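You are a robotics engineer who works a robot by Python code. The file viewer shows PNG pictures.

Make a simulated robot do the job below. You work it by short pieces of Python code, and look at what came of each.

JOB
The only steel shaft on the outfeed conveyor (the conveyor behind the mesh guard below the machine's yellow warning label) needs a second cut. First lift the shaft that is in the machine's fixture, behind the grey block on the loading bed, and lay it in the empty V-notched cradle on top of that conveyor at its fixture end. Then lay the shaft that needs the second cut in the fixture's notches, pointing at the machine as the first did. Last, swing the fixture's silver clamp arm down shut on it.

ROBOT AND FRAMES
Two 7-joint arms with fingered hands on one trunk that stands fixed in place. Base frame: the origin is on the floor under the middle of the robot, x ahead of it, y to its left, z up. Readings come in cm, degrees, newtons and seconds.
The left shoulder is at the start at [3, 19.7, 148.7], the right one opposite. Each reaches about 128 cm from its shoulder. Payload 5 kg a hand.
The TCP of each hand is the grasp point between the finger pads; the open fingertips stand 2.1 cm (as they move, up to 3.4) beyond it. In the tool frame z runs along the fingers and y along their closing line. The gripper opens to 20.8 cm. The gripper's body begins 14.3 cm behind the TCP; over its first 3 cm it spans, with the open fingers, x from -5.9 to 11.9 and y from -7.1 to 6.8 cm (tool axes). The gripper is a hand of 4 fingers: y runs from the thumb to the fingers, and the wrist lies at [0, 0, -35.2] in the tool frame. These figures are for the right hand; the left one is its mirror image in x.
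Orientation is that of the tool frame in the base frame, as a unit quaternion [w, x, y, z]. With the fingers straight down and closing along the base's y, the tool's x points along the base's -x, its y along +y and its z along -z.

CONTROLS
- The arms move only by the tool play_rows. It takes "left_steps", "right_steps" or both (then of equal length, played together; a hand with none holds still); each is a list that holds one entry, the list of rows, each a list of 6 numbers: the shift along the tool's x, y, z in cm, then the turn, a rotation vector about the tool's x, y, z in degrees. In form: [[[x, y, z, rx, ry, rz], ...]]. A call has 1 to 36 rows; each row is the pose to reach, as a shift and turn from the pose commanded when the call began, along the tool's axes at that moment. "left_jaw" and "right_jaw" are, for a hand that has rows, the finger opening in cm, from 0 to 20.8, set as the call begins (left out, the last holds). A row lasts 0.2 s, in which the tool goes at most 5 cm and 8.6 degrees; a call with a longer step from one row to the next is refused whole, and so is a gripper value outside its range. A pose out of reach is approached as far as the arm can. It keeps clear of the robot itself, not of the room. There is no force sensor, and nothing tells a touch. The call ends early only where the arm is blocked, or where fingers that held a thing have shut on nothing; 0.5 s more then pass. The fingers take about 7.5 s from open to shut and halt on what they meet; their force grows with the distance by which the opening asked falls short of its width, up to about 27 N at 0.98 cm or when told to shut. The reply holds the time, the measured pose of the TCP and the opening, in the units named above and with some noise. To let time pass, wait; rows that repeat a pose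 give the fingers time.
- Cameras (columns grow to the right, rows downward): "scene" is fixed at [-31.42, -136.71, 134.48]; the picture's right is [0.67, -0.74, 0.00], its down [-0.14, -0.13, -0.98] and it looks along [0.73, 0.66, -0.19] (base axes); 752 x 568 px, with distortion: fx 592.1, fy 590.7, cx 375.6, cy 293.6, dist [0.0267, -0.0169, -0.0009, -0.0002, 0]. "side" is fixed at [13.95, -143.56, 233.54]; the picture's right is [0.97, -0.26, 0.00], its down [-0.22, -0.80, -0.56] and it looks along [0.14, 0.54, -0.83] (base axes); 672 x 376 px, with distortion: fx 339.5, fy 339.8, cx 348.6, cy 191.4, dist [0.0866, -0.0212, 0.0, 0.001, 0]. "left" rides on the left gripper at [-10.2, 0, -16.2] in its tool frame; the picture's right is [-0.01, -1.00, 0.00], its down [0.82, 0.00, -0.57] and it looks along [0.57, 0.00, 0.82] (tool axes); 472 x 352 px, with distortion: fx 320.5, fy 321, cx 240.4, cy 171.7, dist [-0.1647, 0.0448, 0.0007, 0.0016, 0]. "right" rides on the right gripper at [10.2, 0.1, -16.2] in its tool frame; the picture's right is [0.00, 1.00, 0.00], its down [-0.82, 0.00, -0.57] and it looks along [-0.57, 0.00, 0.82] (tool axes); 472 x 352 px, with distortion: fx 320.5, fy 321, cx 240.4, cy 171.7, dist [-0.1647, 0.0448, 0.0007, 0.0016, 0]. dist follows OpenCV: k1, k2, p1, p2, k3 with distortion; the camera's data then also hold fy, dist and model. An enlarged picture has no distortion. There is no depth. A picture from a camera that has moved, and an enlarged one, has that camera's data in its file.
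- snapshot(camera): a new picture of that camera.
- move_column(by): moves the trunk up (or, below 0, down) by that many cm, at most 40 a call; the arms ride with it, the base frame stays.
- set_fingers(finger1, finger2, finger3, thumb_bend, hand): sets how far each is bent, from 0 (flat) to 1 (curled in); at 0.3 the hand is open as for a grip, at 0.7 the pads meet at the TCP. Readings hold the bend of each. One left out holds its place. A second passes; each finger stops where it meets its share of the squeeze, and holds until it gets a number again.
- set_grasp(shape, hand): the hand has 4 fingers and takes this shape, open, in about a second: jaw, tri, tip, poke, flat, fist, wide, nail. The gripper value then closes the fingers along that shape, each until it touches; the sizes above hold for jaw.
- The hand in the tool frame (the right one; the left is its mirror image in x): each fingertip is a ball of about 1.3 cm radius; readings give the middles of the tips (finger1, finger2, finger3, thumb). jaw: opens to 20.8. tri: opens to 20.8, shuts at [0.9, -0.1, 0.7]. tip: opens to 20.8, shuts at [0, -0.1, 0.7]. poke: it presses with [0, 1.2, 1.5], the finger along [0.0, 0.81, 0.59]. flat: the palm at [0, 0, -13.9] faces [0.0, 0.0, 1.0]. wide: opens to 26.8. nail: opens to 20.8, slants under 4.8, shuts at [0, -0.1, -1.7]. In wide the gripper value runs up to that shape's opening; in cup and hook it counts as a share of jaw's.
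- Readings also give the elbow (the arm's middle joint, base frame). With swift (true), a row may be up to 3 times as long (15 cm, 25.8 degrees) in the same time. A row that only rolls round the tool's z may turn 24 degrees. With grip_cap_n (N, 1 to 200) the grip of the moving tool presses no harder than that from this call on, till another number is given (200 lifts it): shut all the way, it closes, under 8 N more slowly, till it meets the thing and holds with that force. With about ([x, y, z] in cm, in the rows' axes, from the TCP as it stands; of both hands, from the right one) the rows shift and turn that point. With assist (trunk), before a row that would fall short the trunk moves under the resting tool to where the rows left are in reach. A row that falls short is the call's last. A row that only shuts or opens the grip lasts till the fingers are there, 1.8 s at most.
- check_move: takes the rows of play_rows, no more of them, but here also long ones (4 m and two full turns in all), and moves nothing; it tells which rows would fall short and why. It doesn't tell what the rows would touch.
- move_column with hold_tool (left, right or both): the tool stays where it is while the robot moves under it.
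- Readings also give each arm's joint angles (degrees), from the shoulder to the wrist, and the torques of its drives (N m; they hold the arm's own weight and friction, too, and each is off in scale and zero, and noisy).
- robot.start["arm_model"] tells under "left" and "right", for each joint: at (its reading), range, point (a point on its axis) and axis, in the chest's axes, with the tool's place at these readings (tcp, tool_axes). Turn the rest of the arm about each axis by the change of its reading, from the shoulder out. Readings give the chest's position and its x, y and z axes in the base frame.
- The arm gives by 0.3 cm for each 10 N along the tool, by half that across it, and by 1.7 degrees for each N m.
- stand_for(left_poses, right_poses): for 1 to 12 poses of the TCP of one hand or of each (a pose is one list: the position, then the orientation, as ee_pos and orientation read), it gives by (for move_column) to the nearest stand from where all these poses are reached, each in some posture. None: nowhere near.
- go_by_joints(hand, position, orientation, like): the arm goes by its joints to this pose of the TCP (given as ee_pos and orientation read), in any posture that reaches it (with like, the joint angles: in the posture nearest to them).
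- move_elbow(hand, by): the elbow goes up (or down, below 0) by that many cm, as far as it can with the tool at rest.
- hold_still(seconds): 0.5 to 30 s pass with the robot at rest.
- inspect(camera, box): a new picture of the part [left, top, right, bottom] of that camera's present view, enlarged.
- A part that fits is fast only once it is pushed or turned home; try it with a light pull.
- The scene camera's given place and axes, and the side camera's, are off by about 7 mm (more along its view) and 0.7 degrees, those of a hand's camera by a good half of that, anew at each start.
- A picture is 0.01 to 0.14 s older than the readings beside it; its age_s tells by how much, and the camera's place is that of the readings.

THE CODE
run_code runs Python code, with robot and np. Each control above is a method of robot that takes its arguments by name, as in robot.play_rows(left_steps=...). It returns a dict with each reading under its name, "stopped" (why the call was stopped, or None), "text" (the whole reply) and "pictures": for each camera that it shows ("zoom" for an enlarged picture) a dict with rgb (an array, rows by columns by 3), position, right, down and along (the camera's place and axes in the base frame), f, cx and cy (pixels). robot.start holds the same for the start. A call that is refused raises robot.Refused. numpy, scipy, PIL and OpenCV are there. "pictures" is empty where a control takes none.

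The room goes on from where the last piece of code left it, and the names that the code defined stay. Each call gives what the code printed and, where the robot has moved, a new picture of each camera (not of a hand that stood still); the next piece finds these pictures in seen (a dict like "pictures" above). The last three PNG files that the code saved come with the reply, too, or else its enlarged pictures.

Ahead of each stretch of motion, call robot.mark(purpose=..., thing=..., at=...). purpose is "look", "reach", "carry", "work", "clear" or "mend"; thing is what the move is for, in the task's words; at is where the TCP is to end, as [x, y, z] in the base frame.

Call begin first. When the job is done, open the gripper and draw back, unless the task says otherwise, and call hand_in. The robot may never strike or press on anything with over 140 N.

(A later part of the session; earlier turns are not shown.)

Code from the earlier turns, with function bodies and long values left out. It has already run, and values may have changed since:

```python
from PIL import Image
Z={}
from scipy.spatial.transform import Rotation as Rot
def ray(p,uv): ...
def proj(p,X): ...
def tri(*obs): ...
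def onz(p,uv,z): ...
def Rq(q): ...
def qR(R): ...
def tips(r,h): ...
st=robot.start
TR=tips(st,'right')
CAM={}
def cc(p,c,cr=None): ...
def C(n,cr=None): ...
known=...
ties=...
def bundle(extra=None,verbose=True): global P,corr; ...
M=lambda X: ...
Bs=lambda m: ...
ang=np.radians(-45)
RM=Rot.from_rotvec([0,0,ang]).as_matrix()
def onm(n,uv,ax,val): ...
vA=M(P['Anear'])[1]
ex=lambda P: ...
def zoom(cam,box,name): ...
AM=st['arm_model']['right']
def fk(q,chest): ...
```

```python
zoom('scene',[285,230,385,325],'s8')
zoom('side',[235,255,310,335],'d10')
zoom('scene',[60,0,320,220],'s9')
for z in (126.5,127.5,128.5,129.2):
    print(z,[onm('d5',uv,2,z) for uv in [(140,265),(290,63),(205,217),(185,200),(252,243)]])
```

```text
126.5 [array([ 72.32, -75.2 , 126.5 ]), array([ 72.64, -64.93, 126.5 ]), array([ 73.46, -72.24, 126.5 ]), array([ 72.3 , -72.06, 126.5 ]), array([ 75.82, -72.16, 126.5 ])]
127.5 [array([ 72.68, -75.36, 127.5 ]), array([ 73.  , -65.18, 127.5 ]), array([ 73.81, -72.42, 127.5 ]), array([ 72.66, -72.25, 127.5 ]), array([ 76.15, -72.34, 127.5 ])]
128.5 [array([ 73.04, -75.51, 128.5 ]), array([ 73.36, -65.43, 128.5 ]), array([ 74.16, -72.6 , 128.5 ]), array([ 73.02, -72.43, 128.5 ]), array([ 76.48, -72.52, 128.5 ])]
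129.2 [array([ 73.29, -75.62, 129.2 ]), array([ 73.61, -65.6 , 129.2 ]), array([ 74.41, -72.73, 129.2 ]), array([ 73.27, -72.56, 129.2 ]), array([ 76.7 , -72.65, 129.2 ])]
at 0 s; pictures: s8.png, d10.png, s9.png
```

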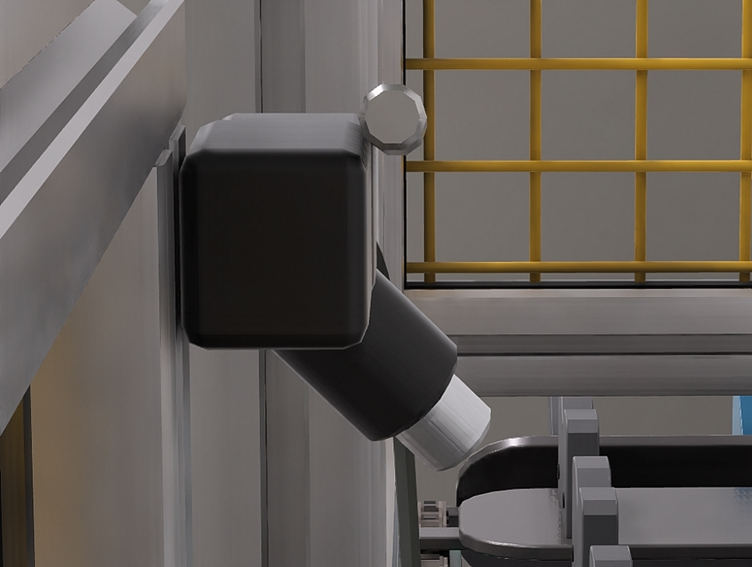

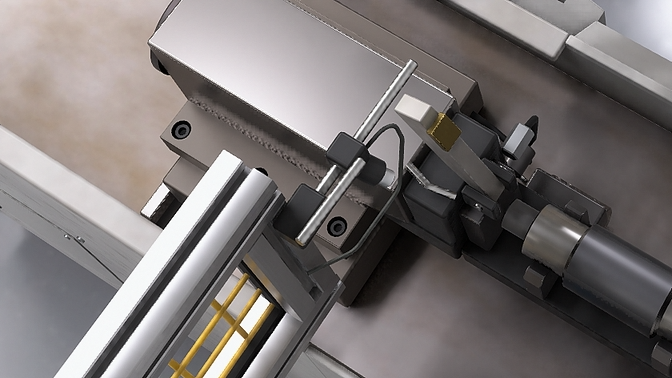

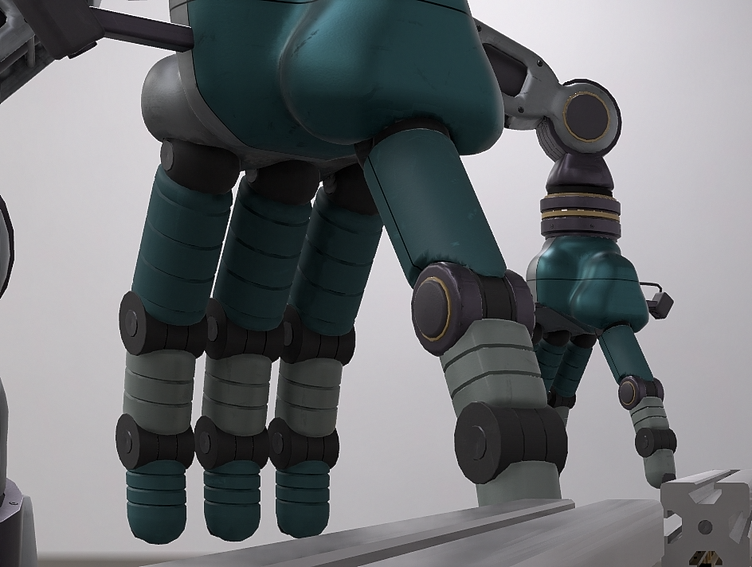

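```python
def ontool(n,uv,r,ax,val):
    o,d=ray(C(n),uv);R=Rq(r['right_orientation']);o=(o-np.array(r['right_ee_pos']))@R;d=d@R
    return o+d*(val-o[ax])/d[ax]
for nm,uv,x in [('mcp',(168,160),5.5),('pip',(131,324),5.4),('dip',(128,440),5.3),('t1',(432,308),2.0),('t2',(478,443),1.7),('t0',(405,135),0),('tip',(157,516),3.7)]:
    print(nm,ontool('s9',uv,st,0,x))
print('cam bits',[ontool('s9',uv,st,1,0) for uv in [(55,55),(10,5),(100,40),(190,35)]])
# left hand camera outline
def ontoolL(n,uv):
    o,d=ray(C(n),uv);R=Rq(st['left_orientation']);o=(o-np.array(st['left_ee_pos']))@R;d=d@R
    return o+d*(0-o[1])/d[1]
print([ontoolL('s5',uv) for uv in [(683,76),(670,92),(668,54)]])
print('fixture V',[onm('d3',uv,2,104.6) for uv in [(301,220),(321,232),(294,233),(312,245),(347,148),(366,159),(341,157),(447,308),(467,319),(440,323),(491,233),(511,244)]])
print('fixture V bottoms',[onm('d3',uv,2,99.5) for uv in [(316,261),(298,250),(459,349),(441,338)]])
print('wall',[onm('side0',uv,0,114) for uv in [(400,345),(470,190),(560,10)]])
print(M(tri((C('scene0'),(519,241)),(C('d2'),(478,110)))[0]))
zoom('side',[300,290,365,340],'d11')
zoom('scene',[400,475,580,568],'s10')
```

```text
mcp [  5.5    3.73 -13.76]
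pip [ 5.4   8.61 -7.57]
dip [ 5.3  10.11 -2.63]
t1 [ 2.   -9.35 -7.47]
t2 [  1.7  -11.51  -2.51]
t0 [  0.    -4.97 -14.44]
tip [ 3.7  11.4   0.82]
cam bits [array([ 11.11,   0.  , -16.14]), array([ 12.49,   0.  , -17.54]), array([  9.45,   0.  , -16.96]), array([  6.03,   0.  , -17.79])]
[array([-13.02,   0.  , -17.81]), array([-11.26,   0.  , -16.15]), array([-11.1 ,   0.  , -19.77])]
fixture V [array([ 82.16, -68.24, 104.6 ]), array([ 83.76, -68.24, 104.6 ]), array([ 82.22, -69.2 , 104.6 ]), array([ 83.7 , -69.26, 104.6 ]), array([ 82.28, -62.6 , 104.6 ]), array([ 83.82, -62.6 , 104.6 ]), array([ 82.25, -63.33, 104.6 ]), array([ 93.6 , -68.26, 104.6 ]), array([ 95.08, -68.21, 104.6 ]), array([ 93.67, -69.3 , 104.6 ]), array([ 93.73, -62.66, 104.6 ]), array([ 95.25, -62.62, 104.6 ])]
fixture V bottoms [array([ 83.44, -69.14,  99.5 ]), array([ 81.95, -69.14,  99.5 ]), array([ 94.95, -69.22,  99.5 ]), array([ 93.54, -69.21,  99.5 ])]
wall [array([114.  , -67.5 , 124.87]), array([114.  , -12.91, 135.68]), array([114.  ,  28.68, 176.81])]
[110.29  -1.61 121.4 ]
at 0 s; pictures: d11.png, s10.png
```

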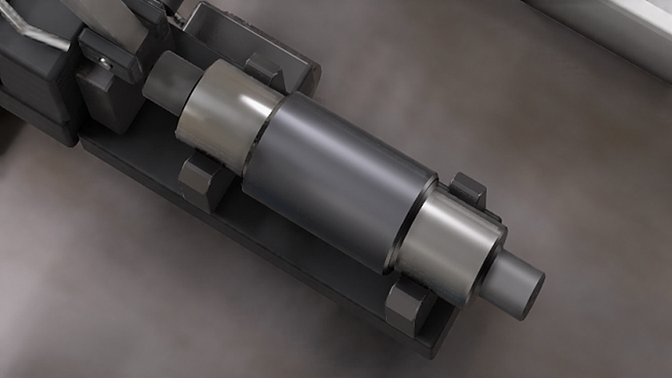

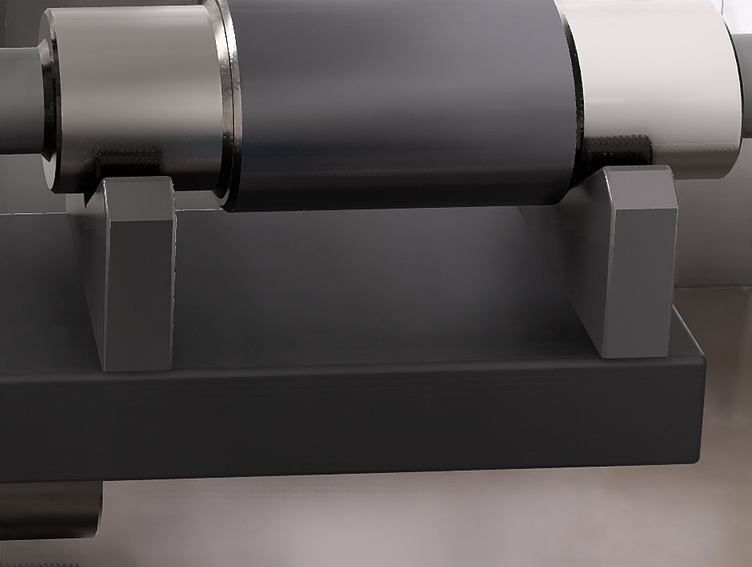

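```python
from scipy.interpolate import PchipInterpolator, CubicSpline
print('far guard',[onm('d7',uv,2,132.7) for uv in [(227,234),(248,243),(238,258),(455,333),(462,323),(485,330)]])
print('near fence',[onm('d10',uv,2,132.7) for uv in [(224,150),(277,184),(283,197)]])
def Rm(yaw=0,t=0,p=0):
    # yaw 0: tool x=+u, y=-v, z down.  t: wrist toward +v ; p: wrist toward +u
    return Rot.from_rotvec([0,np.radians(p),0]).as_matrix()@Rot.from_rotvec([-np.radians(t),0,0]).as_matrix()@Rot.from_rotvec([0,0,np.radians(yaw)]).as_matrix()@np.diag([1.,-1,-1])
print(RM@Rm(225))
cmd=np.array([*M(st['right_ee_pos']),225,0,0.])
last=st
def rows_for(path,frm=None):
    frm=cmd if frm is None else frm
    R0=Rm(*frm[3:]);out=[];prev=np.zeros(3)
    for w in path:
        rv=Rot.from_matrix(R0.T@Rm(*w[3:])).as_rotvec();n=np.linalg.norm(rv)
        if n>1e-6:
            alt=rv*(1-2*np.pi/n)
            if np.linalg.norm(alt-prev)<np.linalg.norm(rv-prev): rv=alt
        prev=rv
        out.append([round(float(a),3) for a in [*(R0.T@(w[:3]-frm[:3])),*np.degrees(rv)]])
    return out
def steps(path,frm=None):
    pp=np.vstack([cmd if frm is None else frm,path])
    return np.linalg.norm(np.diff(pp[:,:3],axis=0),axis=1),np.array([np.degrees(Rot.from_matrix(Rm(*a[3:]).T@Rm(*b[3:])).magnitude()) for a,b in zip(pp,pp[1:])])
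def spline(keys,frm=None):
    ts=[0]+[k[0] for k in keys];W=np.vstack([cmd if frm is None else frm]+[k[1] for k in keys])
    f=PchipInterpolator([-1]+ts+[ts[-1]+1],np.vstack([W[0],W,W[-1]]))
    return f(np.arange(1,ts[-1]+1))
BOX={'guard':([69.8,-49.8,105],[74,18,132.9]),'far':([70,12,108],[110,18,132.9]),'near':([65,-140,100],[72,-76.5,133.2]),
'rod':([72.6,-78,127.4],[73.6,-65.2,128.6]),'sensor':([71.5,-79,124.8],[76,-71,129.7]),'cable':([73,-78,118],[76.5,-69.5,129]),'wall':([110,-150,80],[130,60,260]),
'clampA':([70.7,-66.8,114],[75.8,-65.3,120]),'clampB':([73,-67.8,100],[78.7,-64.4,114]),'block':([50,-70.5,90],[72,-61.5,113]),'block2':([70,-70,90],[76,-62,111]),'rim':([40,-50,85],[112,-46,99])}
def hand_spheres(gap):
    a=np.clip((20.8-gap)/20.8,0,1);L=[]
    ty=gap/2+1.3;tz=2.1-1.3*((ty-6.5)/5.2)**2
    def chain(pts,rs):
        for (p,q,r) in zip(pts,pts[1:],rs):
            for s in np.linspace(0,1,5): L.append([*(np.array(p)*(1-s)+np.array(q)*s),r])
    for x in (3.7,0,-3.7):
        chain([(x,3.7,-13.8),(x,8.8-3*a,-7.5+1.2*a),(x,10.3-6*a,-2.6+1.3*a),(x,ty,tz)],[1.9,1.7,1.3])
    chain([(0,-5,-14.4),(0,-9.4+3.5*a,-7.5+1.2*a),(0,-11.5+7*a,-2.5+1.3*a),(0,-ty-.2,tz-.2)],[2.3,1.9,1.4])
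    for x in (-3,0,3):
        for y in (-3.8,0,3.8):
            for z in (-17,-20): L.append([x,y,z,3.6])
    for z in (-24,-28,-32,-35.2): L.append([0,0,z,5.5])
    for y in (-2,0,2): L.append([11,y,-17.5,2.3])
    return np.array(L)
def clear(path,gaps,shaft=False,skip=()):
    res={}
    for i,w in enumerate(path):
        g=gaps[i] if hasattr(gaps,'__len__') else gaps
        H=hand_spheres(g)
        if shaft: H=np.vstack([H]+[[x,0,.9,2.6 if abs(x)<4.3 else 2.1 if abs(x)<8.2 else 1.2] for x in np.linspace(-9.5,9.5,20)])
        X=H[:,:3]@Rm(*w[3:]).T+w[:3]
        for k,(lo,hi) in BOX.items():
            d=(np.linalg.norm(X-np.clip(X,lo,hi),axis=1)-H[:,3]).min()
            if k not in res or d<res[k][0]: res[k]=(round(float(d),1),i)
    return res
def grasp_pose(axis,t,back=0,dz=0.9):
    R=Rm(0,t);return np.array([*(np.array(axis)-R@np.array([0,-0.1,dz+back])),0,t,0])
A0=np.array([89.17,-66.05,105.39])
pre=grasp_pose(A0,16,9);print(pre)
path=spline([(8,[60,-52,138,178,1,0]),(16,[69,-55,140,114,4,0]),(24,[82,-57.5,138,50,9,0]),(29,[88,-59.5,129.5,14,14,0]),(33,[89.17,-62.2,118.9,0,16,0]),(36,pre)])
print(steps(path))
print(clear(path,[max(9,20.8-.5*i) for i in range(36)]))
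print(robot.check_move(right_steps=[rows_for(np.vstack([path[:-1],grasp_pose(A0,16)]))])['text'])
```

```text
far guard [array([ 69.9 ,  17.86, 132.7 ]), array([ 73.42,  17.62, 132.7 ]), array([ 73.49,  14.03, 132.7 ]), array([105.53,  15.17, 132.7 ]), array([105.76,  17.44, 132.7 ]), array([108.91,  17.71, 132.7 ])]
near fence [array([ 67.76, -77.01, 132.7 ]), array([ 72.01, -77.08, 132.7 ]), array([ 72.84, -77.55, 132.7 ])]
[[-1.  0.  0.]
 [ 0.  1.  0.]
 [ 0.  0. -1.]]
[ 89.17 -63.42 114.93   0.    16.     0.  ]
(array([0.23, 0.63, 0.91, 1.09, 1.17, 1.14, 1.02, 0.83, 0.82, 1.  , 1.15, 1.27, 1.35, 1.4 , 1.41, 1.39, 1.47, 1.62, 1.73, 1.79, 1.81, 1.77, 1.69, 1.56, 1.69,
       2.1 , 2.36, 2.43, 2.31, 2.62, 3.08, 2.99, 2.32, 1.88, 1.6 , 0.67]), array([1.28, 3.53, 5.31, 6.62, 7.47, 7.85, 7.76, 7.21, 7.07, 7.56, 7.95, 8.22, 8.37, 8.41, 8.34, 8.15, 8.06, 8.14, 8.17, 8.16, 8.1 , 8.01, 7.87, 7.69, 7.88,
       8.12, 7.81, 6.96, 5.57, 4.85, 4.57, 3.39, 1.33, 0.  , 0.  , 0.  ]))
{'guard': (2.9, 10), 'far': (52.2, 4), 'near': (13.5, 35), 'rod': (8.4, 0), 'sensor': (8.0, 34), 'cable': (7.1, 35), 'wall': (7.5, 32), 'clampA': (8.2, 33), 'clampB': (5.7, 34), 'block': (12.3, 35), 'block2': (8.8, 35), 'rim': (13.5, 35)}
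every row is in reach
right fingertips at the last pose, as now bent (base frame): [[11.0, -120.2, 108.8], [8.4, -117.6, 108.8], [5.8, -114.9, 108.8], [24.4, -101.5, 102.6]]
at 0 s; pictures: scene, side
```

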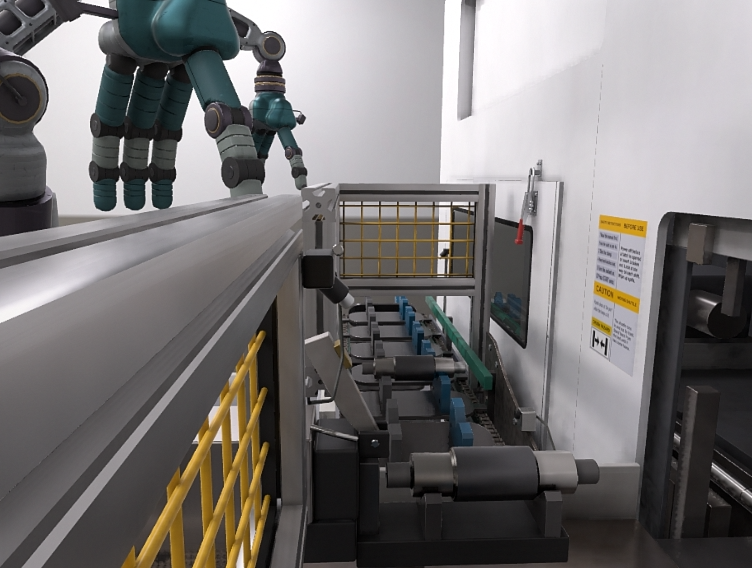

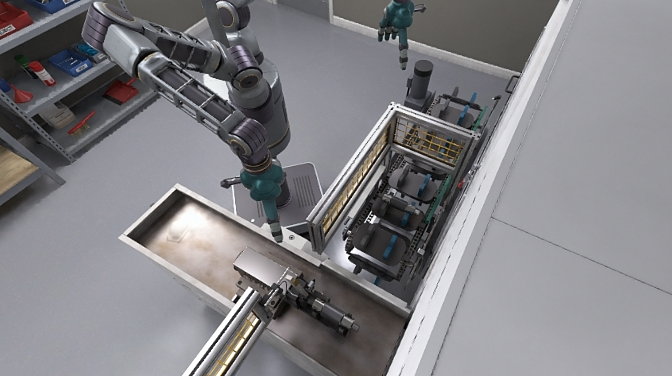

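```python
LOG=[]
def state(r):
    R=RM.T@Rq(r['right_orientation']);p=M(r['right_ee_pos'])
    print('stopped',r['stopped'],'t',r['time'],'tcp',p,'err',p-cmd[:3],'rot err',np.degrees(Rot.from_matrix(R@Rm(*cmd[3:]).T).as_rotvec()))
    print('gap',r['right_finger_gap'],'bend',r['right_bend'],'tips',r['right_fingertips'])
    print('tipsM',M(tips(r,'right')).round(2).tolist())
    print('q',r['right_joint angles'],'tau',r['right_joint torques'],'elbow',M(r['right_elbow']),'chest',r['chest position'])
def play(path,**kw):
    global cmd,last
    r=robot.play_rows(right_steps=[rows_for(path)],**kw)
    cmd=np.array(path[-1],float);last=r;LOG.append(r);state(r)
    if r['stopped']: print(r['text'])
    return r
def mark(purpose,thing,w): robot.mark(purpose=purpose,thing=thing,at=[round(float(a),1) for a in Bs(w[:3])])
mark('reach',"the shaft in the machine's fixture",grasp_pose(A0,16))
r=play(path,right_jaw=8.0)
```

```text
stopped None t 8.4 tcp [ 88.95 -63.21 115.18] err [-0.22  0.21  0.25] rot err [-0.13  0.16 -0.07]
gap 8.04 bend [0.55, 0.55, 0.55, 0.55] tips [[3.64, 5.28, 0.78], [-0.07, 5.35, 0.8], [-3.69, 5.33, 0.83], [0.0, -5.54, 0.59]]
tipsM [[92.58, -68.5, 115.89], [88.87, -68.57, 115.9], [85.25, -68.55, 115.87], [88.95, -58.05, 113.07]]
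q [-80.0, -51.0, -122.8, 61.5, -71.0, 69.9, 91.4] tau [-3.76, 56.43, 15.05, -13.46, -1.42, -0.09, -0.23] elbow [ 46.32 -46.47 161.87] chest [0.33, -0.49, 148.54]
at 8 s; pictures: scene, right, side
```

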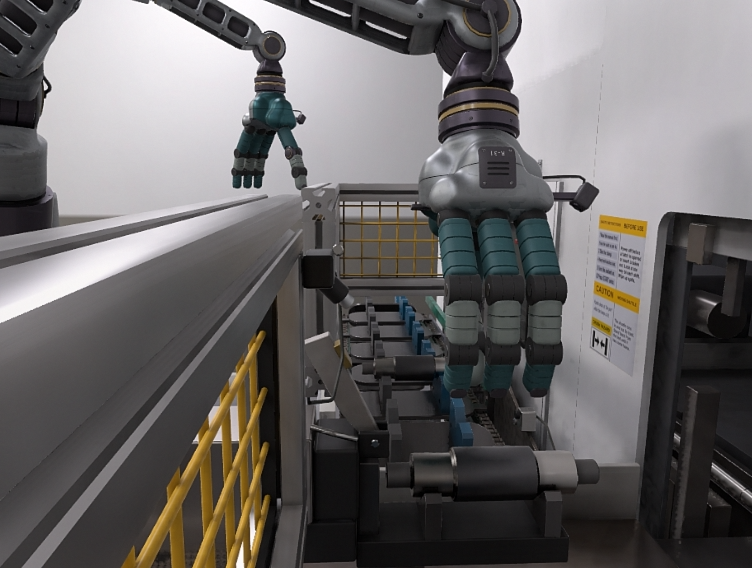

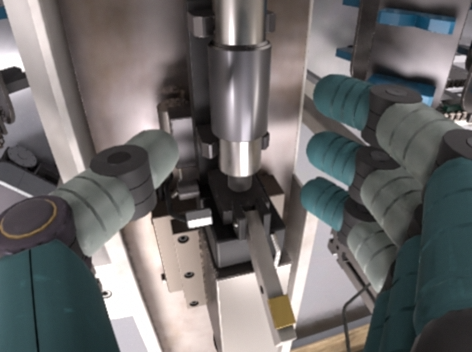

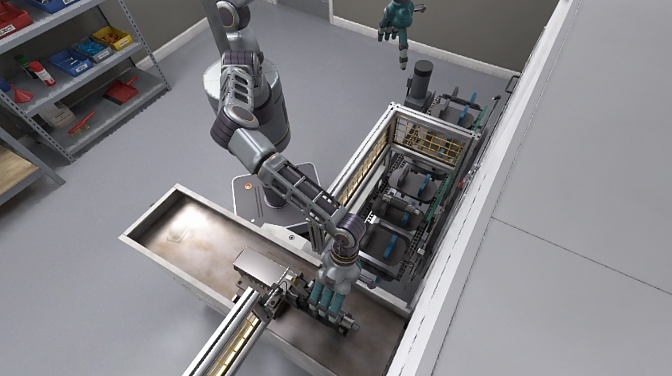

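```python
r_pre=r
zoom('scene',[400,330,610,520],'s11')
zoom('right',[120,0,360,200],'r3')
zoom('right',[150,170,390,352],'r4')
T1=tips(r,'right')
print(proj(C('s11'),T1));print(proj(C('r3'),T1))
pts=Bs([A0+[du,dv,dz] for du in(-4.2,4.2) for dv,dz in((2.6*.96,-2.6*.276),(-2.6*.96,2.6*.276))])
print(proj(C('r3'),pts))
print(proj(C('r4'),[P['clampc1'],P['clampc2'],P['hinge']]))
```

```text
[[482.35 148.48]
 [363.81 150.63]
 [246.43 152.92]
 [287.4  127.14]]
[[387.18 175.98]
 [373.23 269.9 ]
 [360.08 343.72]
 [ 83.5  272.25]]
[[188.06 242.66]
 [279.65 242.23]
 [177.82  86.25]
 [287.14  85.74]]
[[276.31 317.67]
 [265.18 328.46]
 [223.48  88.73]]
at 8 s; pictures: s11.png, r3.png, r4.png
```

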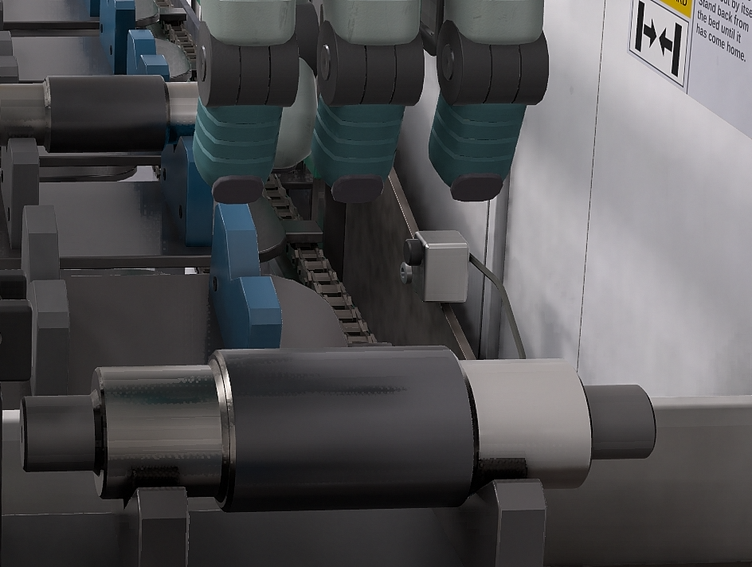

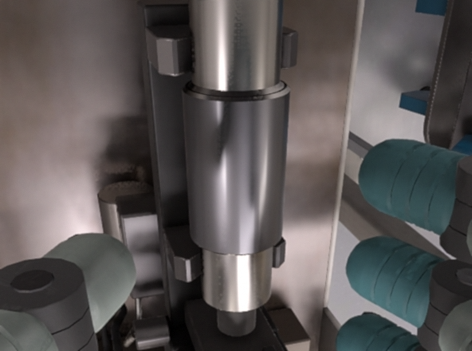

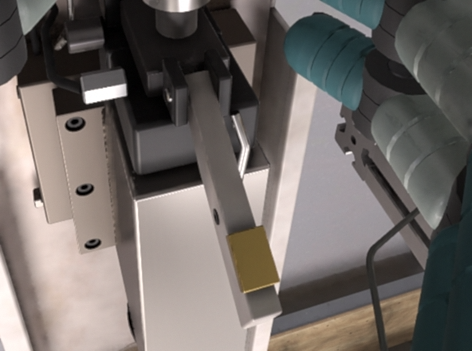

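```python
known+=[(T1[0],'s11',(472,151),4),(T1[1],'s11',(356,153),4),(T1[2],'s11',(237,154),4),
(T1[0],'r3',(393,175),3),(T1[1],'r3',(378,269),3),(T1[3],'r3',(97,271),5),(T1[2],'r4',(313,43),3)]
ties['clampc1'].append(('r4',(281,311),2))
ties['Anear'].append(('r4',(177,22),3))
ties['fV1']=[('s10',(672,166),3),('d11',(425,293),3),('r3',(283,27),3)]
ties['fV2']=[('d11',(487,187),2),('r3',(168,39),3)]
bundle(ex)
import PIL.ImageDraw as ID
def shaft_lines(c,d=(1,0,0)):
    d=np.array(d,float);d/=np.linalg.norm(d);a=np.cross(d,[0,0,1]);a/=np.linalg.norm(a);b=np.cross(d,a);th=np.linspace(0,2*np.pi,40)
    return [np.array(c)+s*d+rr*(np.outer(np.cos(th),a)+np.outer(np.sin(th),b)) for s,rr in[(-10.5,1.2),(-8.1,2.1),(-4.1,2.6),(4.1,2.6),(8.1,2.1),(10.5,1.2)]]
def over(n,lines,out,sc=1):
    im=Image.fromarray(Z[n]['rgb']);im=im.resize((im.width*sc,im.height*sc),Image.BICUBIC);dr=ID.Draw(im)
    for L in lines: dr.line([tuple((p+.5)*sc-.5) for p in proj(C(n),Bs(L))],fill=(255,0,0))
    im.save(out)
over('s11',shaft_lines(A0),'o1.png');over('r3',shaft_lines(A0),'o2.png',2);over('d11',shaft_lines(A0),'o3.png')
```

```text
{'scene': array([ 0.41,  0.37, -0.7 , -0.01,  0.22, -0.39]), 'side': array([-0.28, -0.52, -0.66,  0.1 , -0.01,  0.27]), 'right': array([-0.19, -0.08, -0.26, -0.1 ,  0.16, -0.08])} 25.646462665253967
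Afar [  23.92 -117.49  105.41] [ 99.99 -66.16 105.41] [('s1', [-1.7, -0.0]), ('d3', [1.5, 1.9])]
Anear [   9.13 -102.6   105.39] [ 79.01 -66.09 105.39] [('s1', [0.5, 0.3]), ('d3', [1.1, -0.1]), ('r4', [0.6, 3.4])]
Bfar [ 66.53 -74.1   96.18] [99.44 -5.35 96.18] [('s2', [-0.8, -0.3]), ('d4', [1.5, 1.9])]
Bnear [ 51.63 -59.32  96.18] [78.46 -5.44 96.18] [('s2', [-0.5, -0.1]), ('d4', [1.1, 0.8])]
hinge [   7.   -102.89  109.56] [ 77.7  -67.8  109.56] [('s3', [0.3, 0.1]), ('d5', [-0.5, -0.5])]
g1 [ 14.4  -84.66 132.84] [ 70.05 -49.69 132.84] [('s6', [0.3, 0.1]), ('d6', [-0.5, -0.3])]
g2 [ 17.1  -87.51 132.82] [ 73.97 -49.79 132.82] [('s6', [2.6, 0.4]), ('d6', [-5.3, -4.2]), ('r2', [-0.1, -2.2])]
clampc1 [  4.72 -99.08 119.86] [ 73.39 -66.73 119.86] [('s3', [0.1, -0.6]), ('d5', [1.5, 1.0]), ('r1', [1.8, -2.3]), ('r4', [0.8, 0.5])]
clampc2 [  3.11 -97.45 119.22] [ 71.1  -66.71 119.22] [('s1', [-2.2, 0.8]), ('d5', [0.6, 0.2]), ('r1', [-0.9, 1.8])]
bolt [  6.67 -71.45  97.61] [ 55.24 -45.81  97.61] [('d6', [0.1, -0.1]), ('right0', [-0.1, -0.1])]
post [ 87.26 -66.97 132.75] [109.06  14.34 132.75] [('s6', [0.1, -0.5]), ('d7', [-0.2, -0.2])]
rod [  -3.19 -108.43  129.27] [ 74.41 -78.92 129.27] [('s6', [0.5, 0.2]), ('d5', [-0.7, -0.5])]
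cb_farL [ 51.31 -81.34  95.84] [ 93.8  -21.23  95.84] [('s7', [-0.4, 0.0]), ('d8', [1.0, 0.8])]
cb_farR [ 52.71 -82.53  95.76] [ 95.63 -21.09  95.76] [('s7', [-0.5, -0.2]), ('d8', [1.0, 1.1])]
cb_farVL [ 49.12 -83.4   95.33] [ 93.71 -24.24  95.33] [('s7', [0.6, 0.2]), ('d8', [-1.3, -1.4])]
cb_farVR [ 50.54 -84.61  95.24] [ 95.57 -24.08  95.24] [('s7', [0.4, 0.1]), ('d8', [-0.7, -0.8])]
cb_nearVL [ 45.96 -86.61  94.42] [ 93.74 -28.74  94.42] [('s7', [-0.0, -0.0]), ('d8', [0.0, 0.0])]
cb_nearVR [ 47.34 -87.78  94.33] [ 95.54 -28.6   94.33] [('s7', [0.3, 0.1]), ('d8', [-1.2, -1.4])]
cb_nearL [ 43.71 -88.77  93.95] [ 93.68 -31.86  93.95] [('s7', [0.9, 0.3]), ('d8', [-2.2, -2.7])]
cb_nearR [ 45.14 -89.86  93.83] [ 95.46 -31.62  93.83] [('s7', [1.1, 0.3]), ('d8', [-2.8, -4.0])]
cg_farL [ 43.14 -73.26  95.84] [ 82.3  -21.3   95.84] [('s7', [-0.5, -0.3]), ('d8', [1.0, 1.3])]
cg_farR [ 44.45 -74.42  95.79] [ 84.06 -21.19  95.79] [('s7', [-0.0, -0.0]), ('d8', [0.0, 0.0])]
cg_nearL [ 35.91 -80.41  93.77] [ 82.26 -31.46  93.77] [('s7', [-0.4, -0.1]), ('d8', [0.9, 0.9])]
cg_nearR [ 37.17 -81.61  93.75] [ 84.   -31.42  93.75] [('s7', [-0.3, -0.1]), ('d8', [0.6, 0.6])]
Bb_botL [ 58.49 -74.2   88.88] [ 93.82 -11.11  88.88] [('s7', [0.5, 0.1]), ('d9', [-0.7, -0.8])]
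Bb_botR [ 59.81 -75.3   88.8 ] [ 95.54 -10.95  88.8 ] [('s7', [-0.3, -0.1]), ('d9', [0.6, 0.6])]
Bg_botL [ 50.48 -65.96  88.81] [ 82.34 -10.94  88.81] [('s7', [0.0, 0.0]), ('d9', [-0.0, -0.0])]
fV1 [  19.17 -115.97  104.7 ] [ 95.56 -68.45 104.7 ] [('s10', [-0.1, -0.6]), ('d11', [1.1, 5.8]), ('r3', [-2.2, 2.6])]
fV2 [  23.16 -112.07  105.77] [ 95.63 -62.87 105.77] [('d11', [-0.8, -0.5]), ('r3', [0.1, -1.8])]
[[-1.3, 0.6], [0.5, 0.0], [-0.4, -0.1], [0.2, -0.8], [-0.9, -2.5], [-0.6, 0.9], [0.0, 0.0], [0.7, 0.2], [-0.1, -0.3], [2.2, -1.7], [1.6, -0.2], [0.8, -1.5], [1.7, -0.7], [0.1, -0.6], [-1.9, -0.9], [0.3, 0.0], [-1.6, 0.0], [-1.2, -0.7], [-7.8, -0.8], [0.3, 1.5]]
at 8 s; pictures: o1.png, o2.png, o3.png
```

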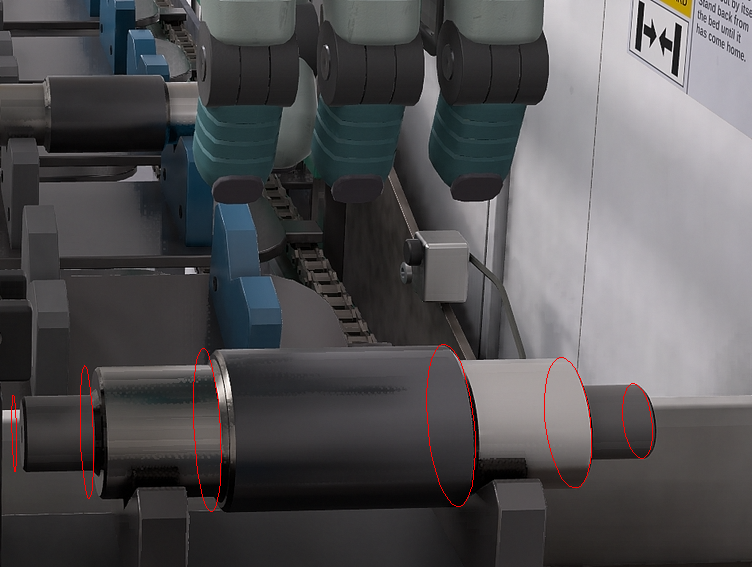

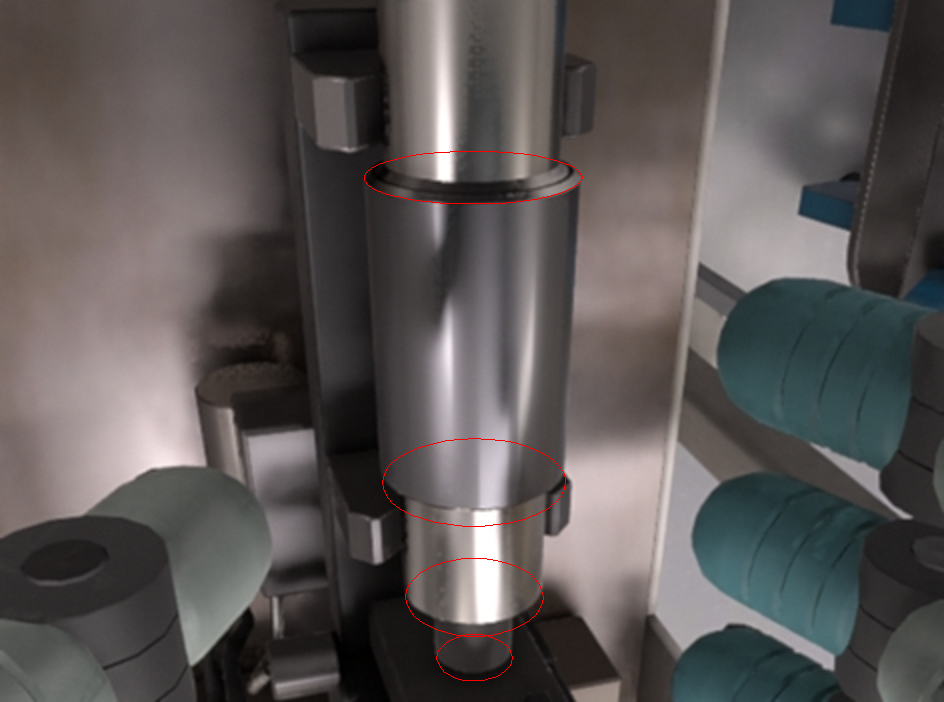

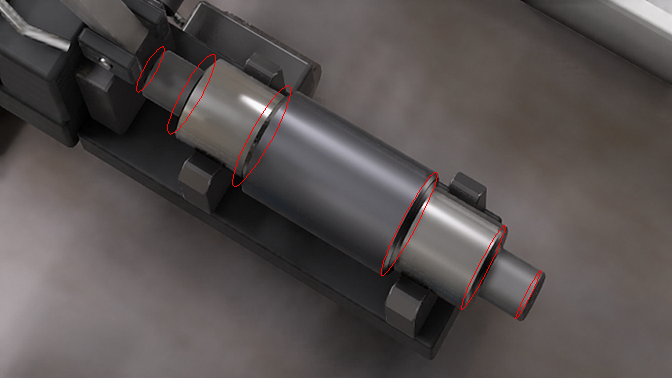

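```python
ps=np.array([M(robot.snapshot(camera='scene').get('right_ee_pos',r['right_ee_pos'])) for _ in range(4)]);print(ps)
cmd[:3]=ps.mean(0)
A0=np.array([89.42,-66.1,105.4])
gA=grasp_pose(A0,16,dz=0.0);print(gA)
mark('reach',"the shaft in the machine's fixture",gA)
r=play(spline([(8,gA)]))
zoom('scene',[400,400,610,560],'s12')
```

```text
[[ 88.95 -63.21 115.18]
 [ 88.95 -63.21 115.18]
 [ 88.95 -63.21 115.18]
 [ 88.95 -63.21 115.18]]
[ 89.42 -66.2  105.43   0.    16.     0.  ]
stopped None t 10.5 tcp [ 89.43 -66.32 105.27] err [ 0.01 -0.12 -0.16] rot err [ 0.05  0.34 -0.15]
gap 8.04 bend [0.55, 0.55, 0.55, 0.55] tips [[3.64, 5.28, 0.78], [-0.07, 5.35, 0.8], [-3.69, 5.33, 0.83], [0.0, -5.54, 0.59]]
tipsM [[93.06, -71.62, 105.95], [89.35, -71.68, 105.97], [85.73, -71.66, 105.96], [89.43, -61.15, 103.18]]
q [-82.6, -60.0, -125.5, 53.5, -74.5, 66.2, 88.7] tau [-3.13, 60.05, 12.91, -12.71, -1.54, -0.19, -0.19] elbow [ 48.42 -46.5  154.62] chest [0.35, -0.53, 148.54]
at 10 s; pictures: scene, right, side, s12.png
```

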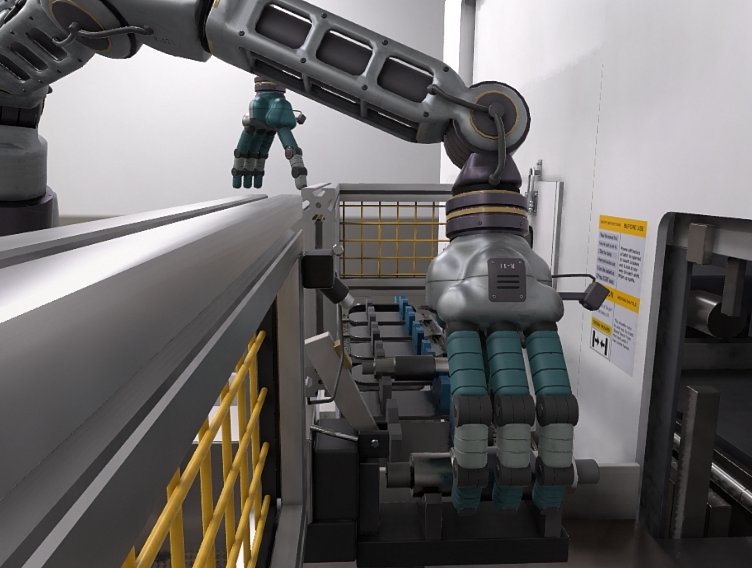

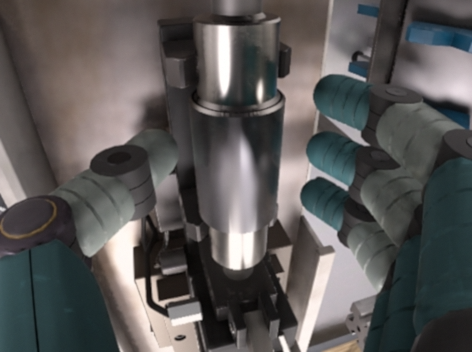

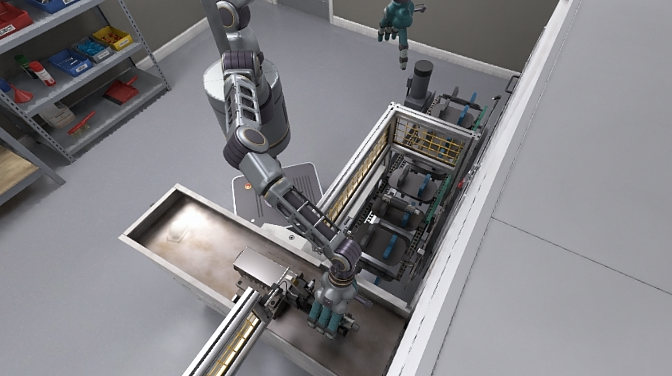

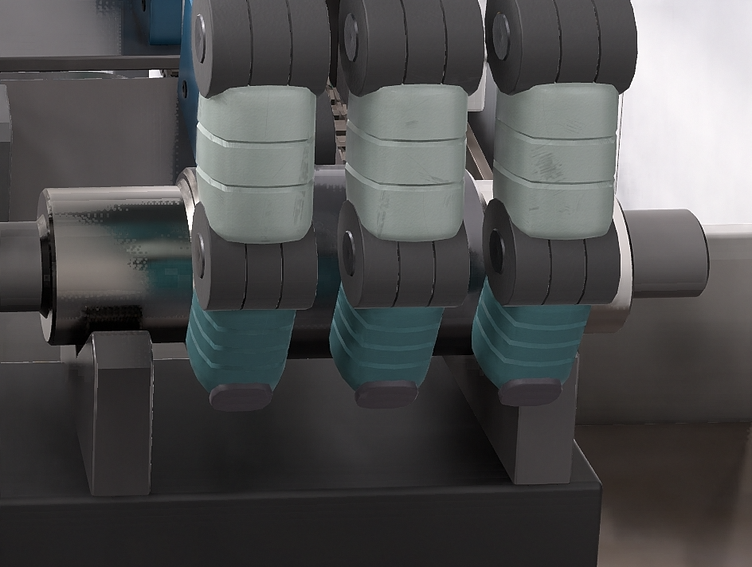

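```python
tau0=np.array(r['right_joint torques'])
r=play([cmd.copy()],right_jaw=0)
r_gA=r
zoom('scene',[400,400,610,560],'s13')
Z['rA0']=robot.snapshot(camera='right')['pictures']['right'];CAM['rA0']='right'
```

```text
stopped None t 12.9 tcp [ 89.41 -66.35 105.26] err [-0.01 -0.16 -0.17] rot err [-0.16  0.27 -0.04]
gap 4.65 bend [0.63, 0.63, 0.63, 0.6] tips [[3.77, 3.18, 0.86], [0.04, 3.18, 0.86], [-3.76, 3.23, 0.75], [-0.03, -4.07, 0.58]]
tipsM [[93.17, -69.65, 105.3], [89.44, -69.65, 105.32], [85.65, -69.66, 105.46], [89.37, -62.61, 103.57]]
q [-82.6, -59.9, -125.6, 53.8, -74.6, 66.0, 89.0] tau [-4.21, 60.44, 14.9, -13.28, -1.35, -0.07, -0.23] elbow [ 48.42 -46.5  154.62] chest [0.45, -0.63, 148.55]
at 13 s; pictures: scene, right, side, s13.png
```

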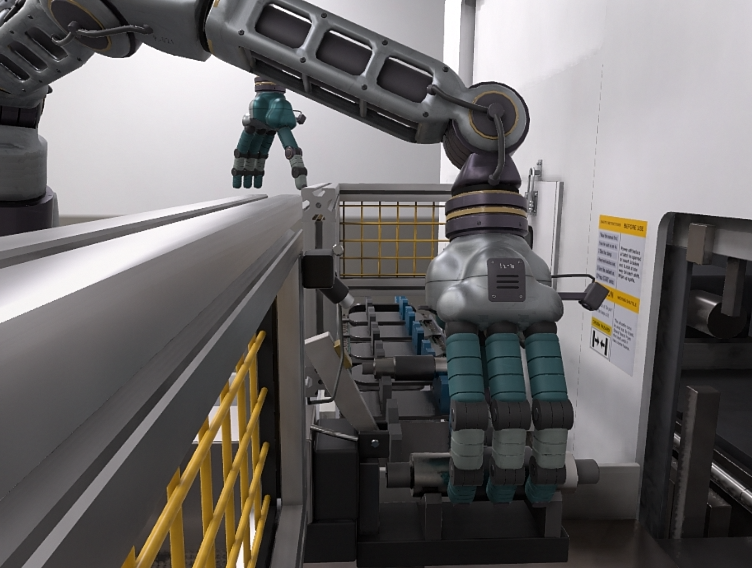

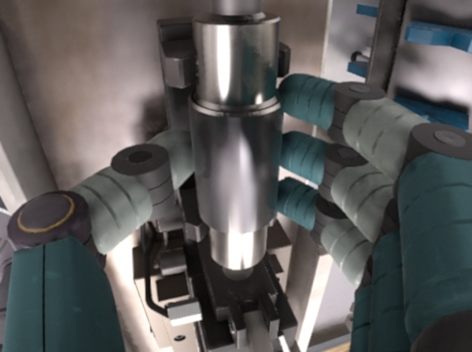

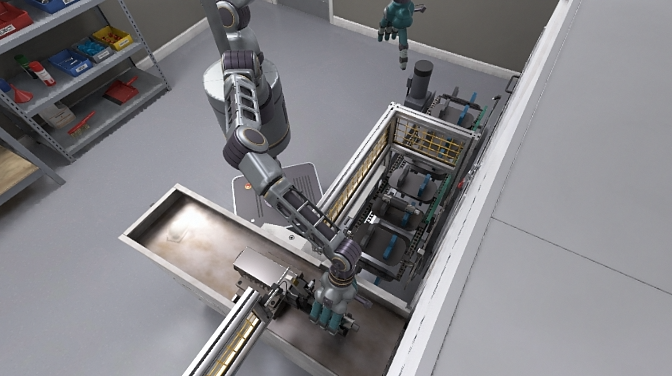

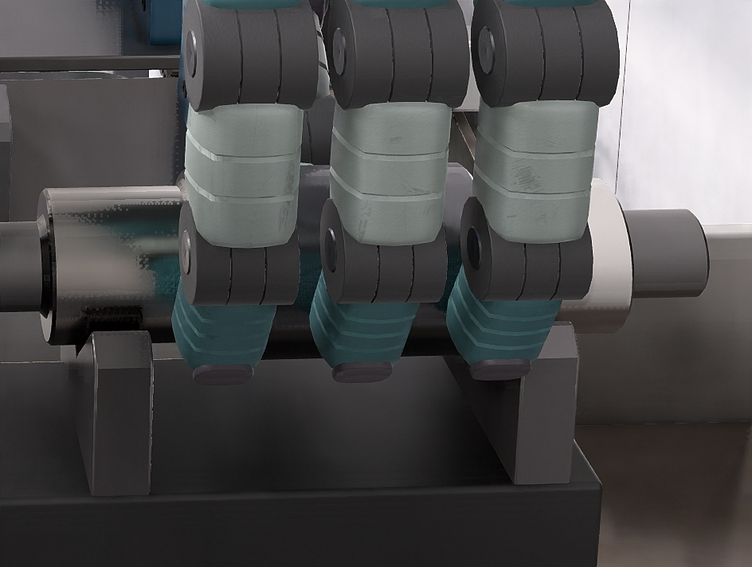

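```python
print('clevis',onm('s4',(58,160),1,-67.7),onm('s3',(514,535),1,-67.7),onm('s3',(514,432),1,-67.7),'stub',onm('s4',(52,220),1,-66.1),'post',onm('s4',(27,300),1,-67.7))
ch=np.array(r['chest position']);pts,tcp,Rt=fk(r['right_joint angles'],ch);print(M(pts),M(tcp))
Z['sc2']=seen['scene'];CAM['sc2']='scene'
w=pts[5];ax=pts[4]-pts[5];ax/=np.linalg.norm(ax)
for uv in [(430,144),(380,129),(330,107),(280,83),(230,62),(160,48),(450,160),(530,125)]:
    o,d=ray(C('sc2'),uv);n=np.cross(d,ax);n/=np.linalg.norm(n)
    s=np.linalg.lstsq(np.stack([d,-ax,n],1),w-o,rcond=None)[0];print(uv,s)
def ik(q,ch,w,W=np.ones(7)):
    q=np.array(q,float);Rd=RM@Rm(*w[3:]);pd=Bs(w[:3])
    def e(q):
        _,p,R=fk(q,ch);return np.r_[pd-p,30*Rot.from_matrix(Rd@R.T).as_rotvec()]
    for _ in range(8):
        e0=e(q);J=np.stack([(e0-e(q+.01*np.eye(7)[i]))/.01 for i in range(7)],1)*W
        q+=W*(J.T@np.linalg.solve(J@J.T+1e-4*np.eye(6),e0))
    return q
def fore(q,ch):
    p=M(fk(q,ch)[0]);X=p[5]+np.outer(np.linspace(0,1.3,40),p[4]-p[5])
    return {k:round(float(np.linalg.norm(X-np.clip(X,*BOX[k]),axis=1).min()),1) for k in('guard','far','near')},p[3]
Cr=np.array([88.92,-26.55,95.45]);B0=np.array([88.95,-5.4,96.18])
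for dzc in (0,10):
    q=r['right_joint angles'];ch2=ch+[0,0,dzc]
    for w in spline([(5,cmd+[0,0,8,0,0,0]),(15,grasp_pose(Cr+[0,0,10],16,dz=0)),(20,grasp_pose(Cr,16,dz=0))]): q=ik(q,ch2,w)
    print(dzc,'cradle',q,fore(q,ch2))
    for w in np.linspace(w,grasp_pose(B0,16,dz=0),10): q=ik(q,ch2,w)
    print(dzc,'B',q,fore(q,ch2))
q=st['right_joint angles']
for w in path: q=ik(q,ch,w)
print('min-norm prediction',q,fore(q,ch),'actual',r_pre['right_joint angles'])
```

```text
clevis [ 79.01 -67.7  108.14] [ 79.07 -67.7  108.1 ] [ 79.04 -67.7  110.68] stub [ 78.98 -66.1  105.31] post [ 78.11 -67.7  103.53]
[[ 12.08  -7.58 132.04]
 [ 16.34 -11.89 148.77]
 [ 25.12 -22.95 151.34]
 [ 48.57 -47.   154.73]
 [ 61.88 -52.54 151.47]
 [ 89.34 -56.42 139.96]
 [ 89.36 -58.38 133.24]] [ 89.42 -66.25 106.14]
(430, 144) [64.94  4.14  4.23]
(380, 129) [65.24  9.63  4.86]
(330, 107) [66.08 15.41  4.83]
(280, 83) [67.45 21.25  4.63]
(230, 62) [69.22 26.96  4.71]
(160, 48) [72.02 34.41  6.28]
(450, 160) [64.9   1.52  4.92]
(530, 125) [65.48 -4.54 -1.43]
0 cradle [-101.79  -60.97 -132.7    81.61  -85.76   64.91  134.9 ] ({'guard': 7.4, 'far': 28.9, 'near': 44.4}, array([ 57.46, -36.15, 154.02]))
0 B [-118.26  -65.94 -132.6    78.59  -85.38   72.49  147.54] ({'guard': 8.6, 'far': 7.8, 'near': 56.3}, array([ 62.67, -24.24, 151.7 ]))
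10 cradle [-103.84  -69.87 -136.31   74.49  -90.28   61.16  135.26] ({'guard': 8.2, 'far': 28.9, 'near': 46.4}, array([ 58.64, -34.54, 156.56]))
10 B [-119.4   -74.7  -135.62   71.51  -89.93   68.53  147.16] ({'guard': 9.3, 'far': 7.8, 'near': 58.5}, array([ 63.04, -22.27, 154.47]))
min-norm prediction [ -89.76  -45.46 -146.58   60.05  -52.04   60.87   85.52] ({'guard': 21.2, 'far': 66.5, 'near': 32.3}, array([ 49.7 , -42.16, 165.43])) actual [-80.0, -51.0, -122.8, 61.5, -71.0, 69.9, 91.4]
at 13 s; pictures: none, as the robot has not moved
```

```python
BOX['far']=([70,13.8,108],[110,18,132.9])
mark('carry',"the shaft from the fixture, to the empty V-notched cradle",grasp_pose(Cr,16,dz=0))
c0=cmd.copy()
path=np.array([c0+[du,dv,dz,0,0,0] for du,dv,dz in [(0,0,.3),(.03,0,.8),(.2,0,1.35),(.45,0,1.95),(.75,0,2.7),(.9,0,3.7),(1,.1,4.9),(1,.4,6.1),(1,.9,7.1),(1,1.2,7.6)]])
r=play(path)
print(np.array(r['right_joint torques'])-tau0)
```

```text
stopped None t 16.0 tcp [ 90.59 -65.08 112.79] err [ 0.17 -0.08 -0.24] rot err [-0.22  0.12 -0.02]
gap 4.53 bend [0.63, 0.63, 0.63, 0.6] tips [[3.66, 2.98, 0.74], [-0.03, 2.95, 0.82], [-3.67, 2.98, 0.8], [0.02, -4.33, 0.64]]
tipsM [[94.25, -68.14, 112.9], [90.56, -68.14, 112.83], [86.92, -68.16, 112.86], [90.6, -61.1, 110.97]]
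q [-82.0, -54.5, -123.1, 55.7, -72.5, 70.2, 88.9] tau [-5.55, 77.33, 20.92, -20.22, -3.57, -0.12, -0.12] elbow [ 47.6  -46.3  159.05] chest [0.42, -0.83, 148.53]
[-2.42 17.28  8.01 -7.51 -2.03  0.07  0.07]
at 16 s; pictures: scene, right, side
```

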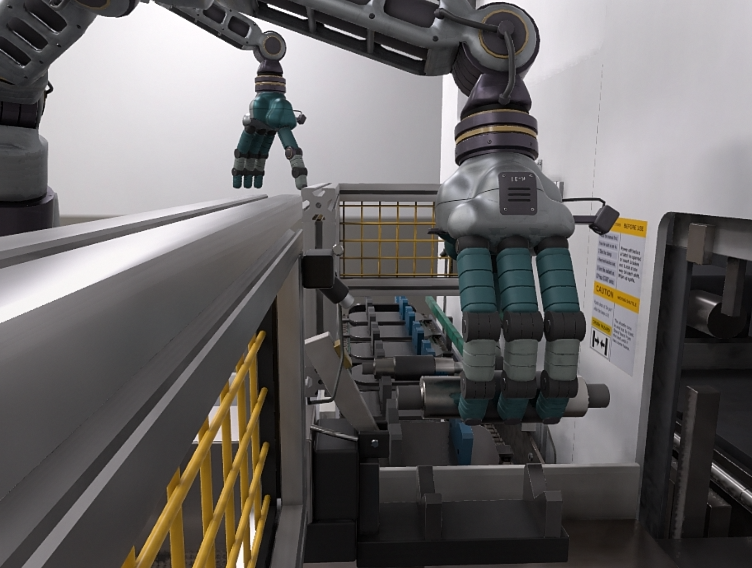

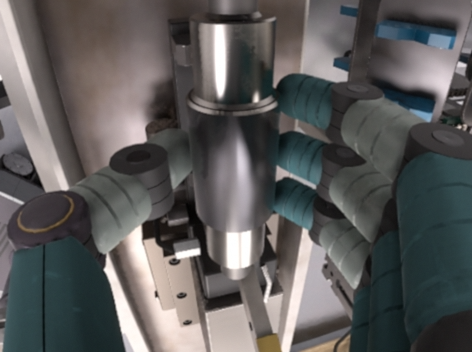

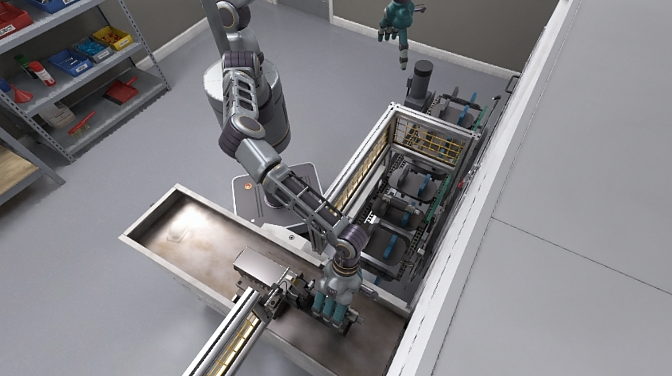

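```python
zoom('scene',[400,445,580,568],'s14')
print('conv sensor',M(tri((C('s1'),(517,240)),(C('d8'),(570,232)))[0]),'green',M(tri((C('s2'),(726,226)),(C('d9'),(551,226)))[0]))
up=grasp_pose(Cr+[0,-0.5,8],16,dz=0);print(up)
path=spline([(4,[90.2,-59,113.3,0,16,0]),(9,[89.5,-44,112,0,16,0]),(14,[89,-30.5,107.5,0,16,0]),(18,up)])
print(steps(path)[0],clear(path,5,True))
print(robot.check_move(right_steps=[rows_for(np.vstack([path,up-[0,0,8,0,0,0]]))])['text'])
r=play(path)
print(fore(r['right_joint angles'],np.array(r['chest position'])))
```

```text
conv sensor [106.17 -22.32  93.21] green [103.44  -5.82  94.05]
[ 88.92 -27.15 103.48   0.    16.     0.  ]
[0.57 1.45 1.94 2.05 2.37 2.98 3.3  3.34 3.09 3.08 3.29 3.18 2.75 2.02 1.69 1.7  1.33 0.53] {'guard': (4.3, 14), 'far': (26.1, 17), 'near': (13.6, 0), 'rod': (10.4, 0), 'sensor': (9.5, 0), 'cable': (7.5, 0), 'wall': (6.3, 0), 'clampA': (4.2, 0), 'clampB': (1.0, 0), 'block': (7.6, 2), 'block2': (3.8, 0), 'rim': (9.7, 8)}
every row is in reach
right fingertips at the last pose, as now bent (base frame): [[44.1, -87.0, 95.4], [41.5, -84.4, 95.4], [38.9, -81.8, 95.4], [46.5, -79.4, 93.6]]
stopped None t 20.7 tcp [ 89.03 -27.24 103.45] err [ 0.11 -0.1  -0.03] rot err [ 0.18  0.04 -0.01]
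gap 4.48 bend [0.63, 0.63, 0.63, 0.6] tips [[3.66, 2.98, 0.74], [-0.03, 2.95, 0.82], [-3.67, 2.98, 0.8], [0.02, -4.33, 0.64]]
tipsM [[92.69, -30.31, 103.55], [89.0, -30.31, 103.47], [85.36, -30.33, 103.5], [89.05, -23.25, 101.65]]
q [-97.3, -55.4, -124.6, 85.9, -84.0, 70.8, 133.4] tau [-14.48, 64.32, 27.02, -12.18, -2.42, 2.54, -0.2] elbow [ 54.99 -38.3  158.56] chest [0.69, -0.55, 148.55]
({'guard': 13.0, 'far': 31.8, 'near': 45.5}, array([ 55.23, -38.17, 158.82]))
at 21 s; pictures: scene, right, side, s14.png
```

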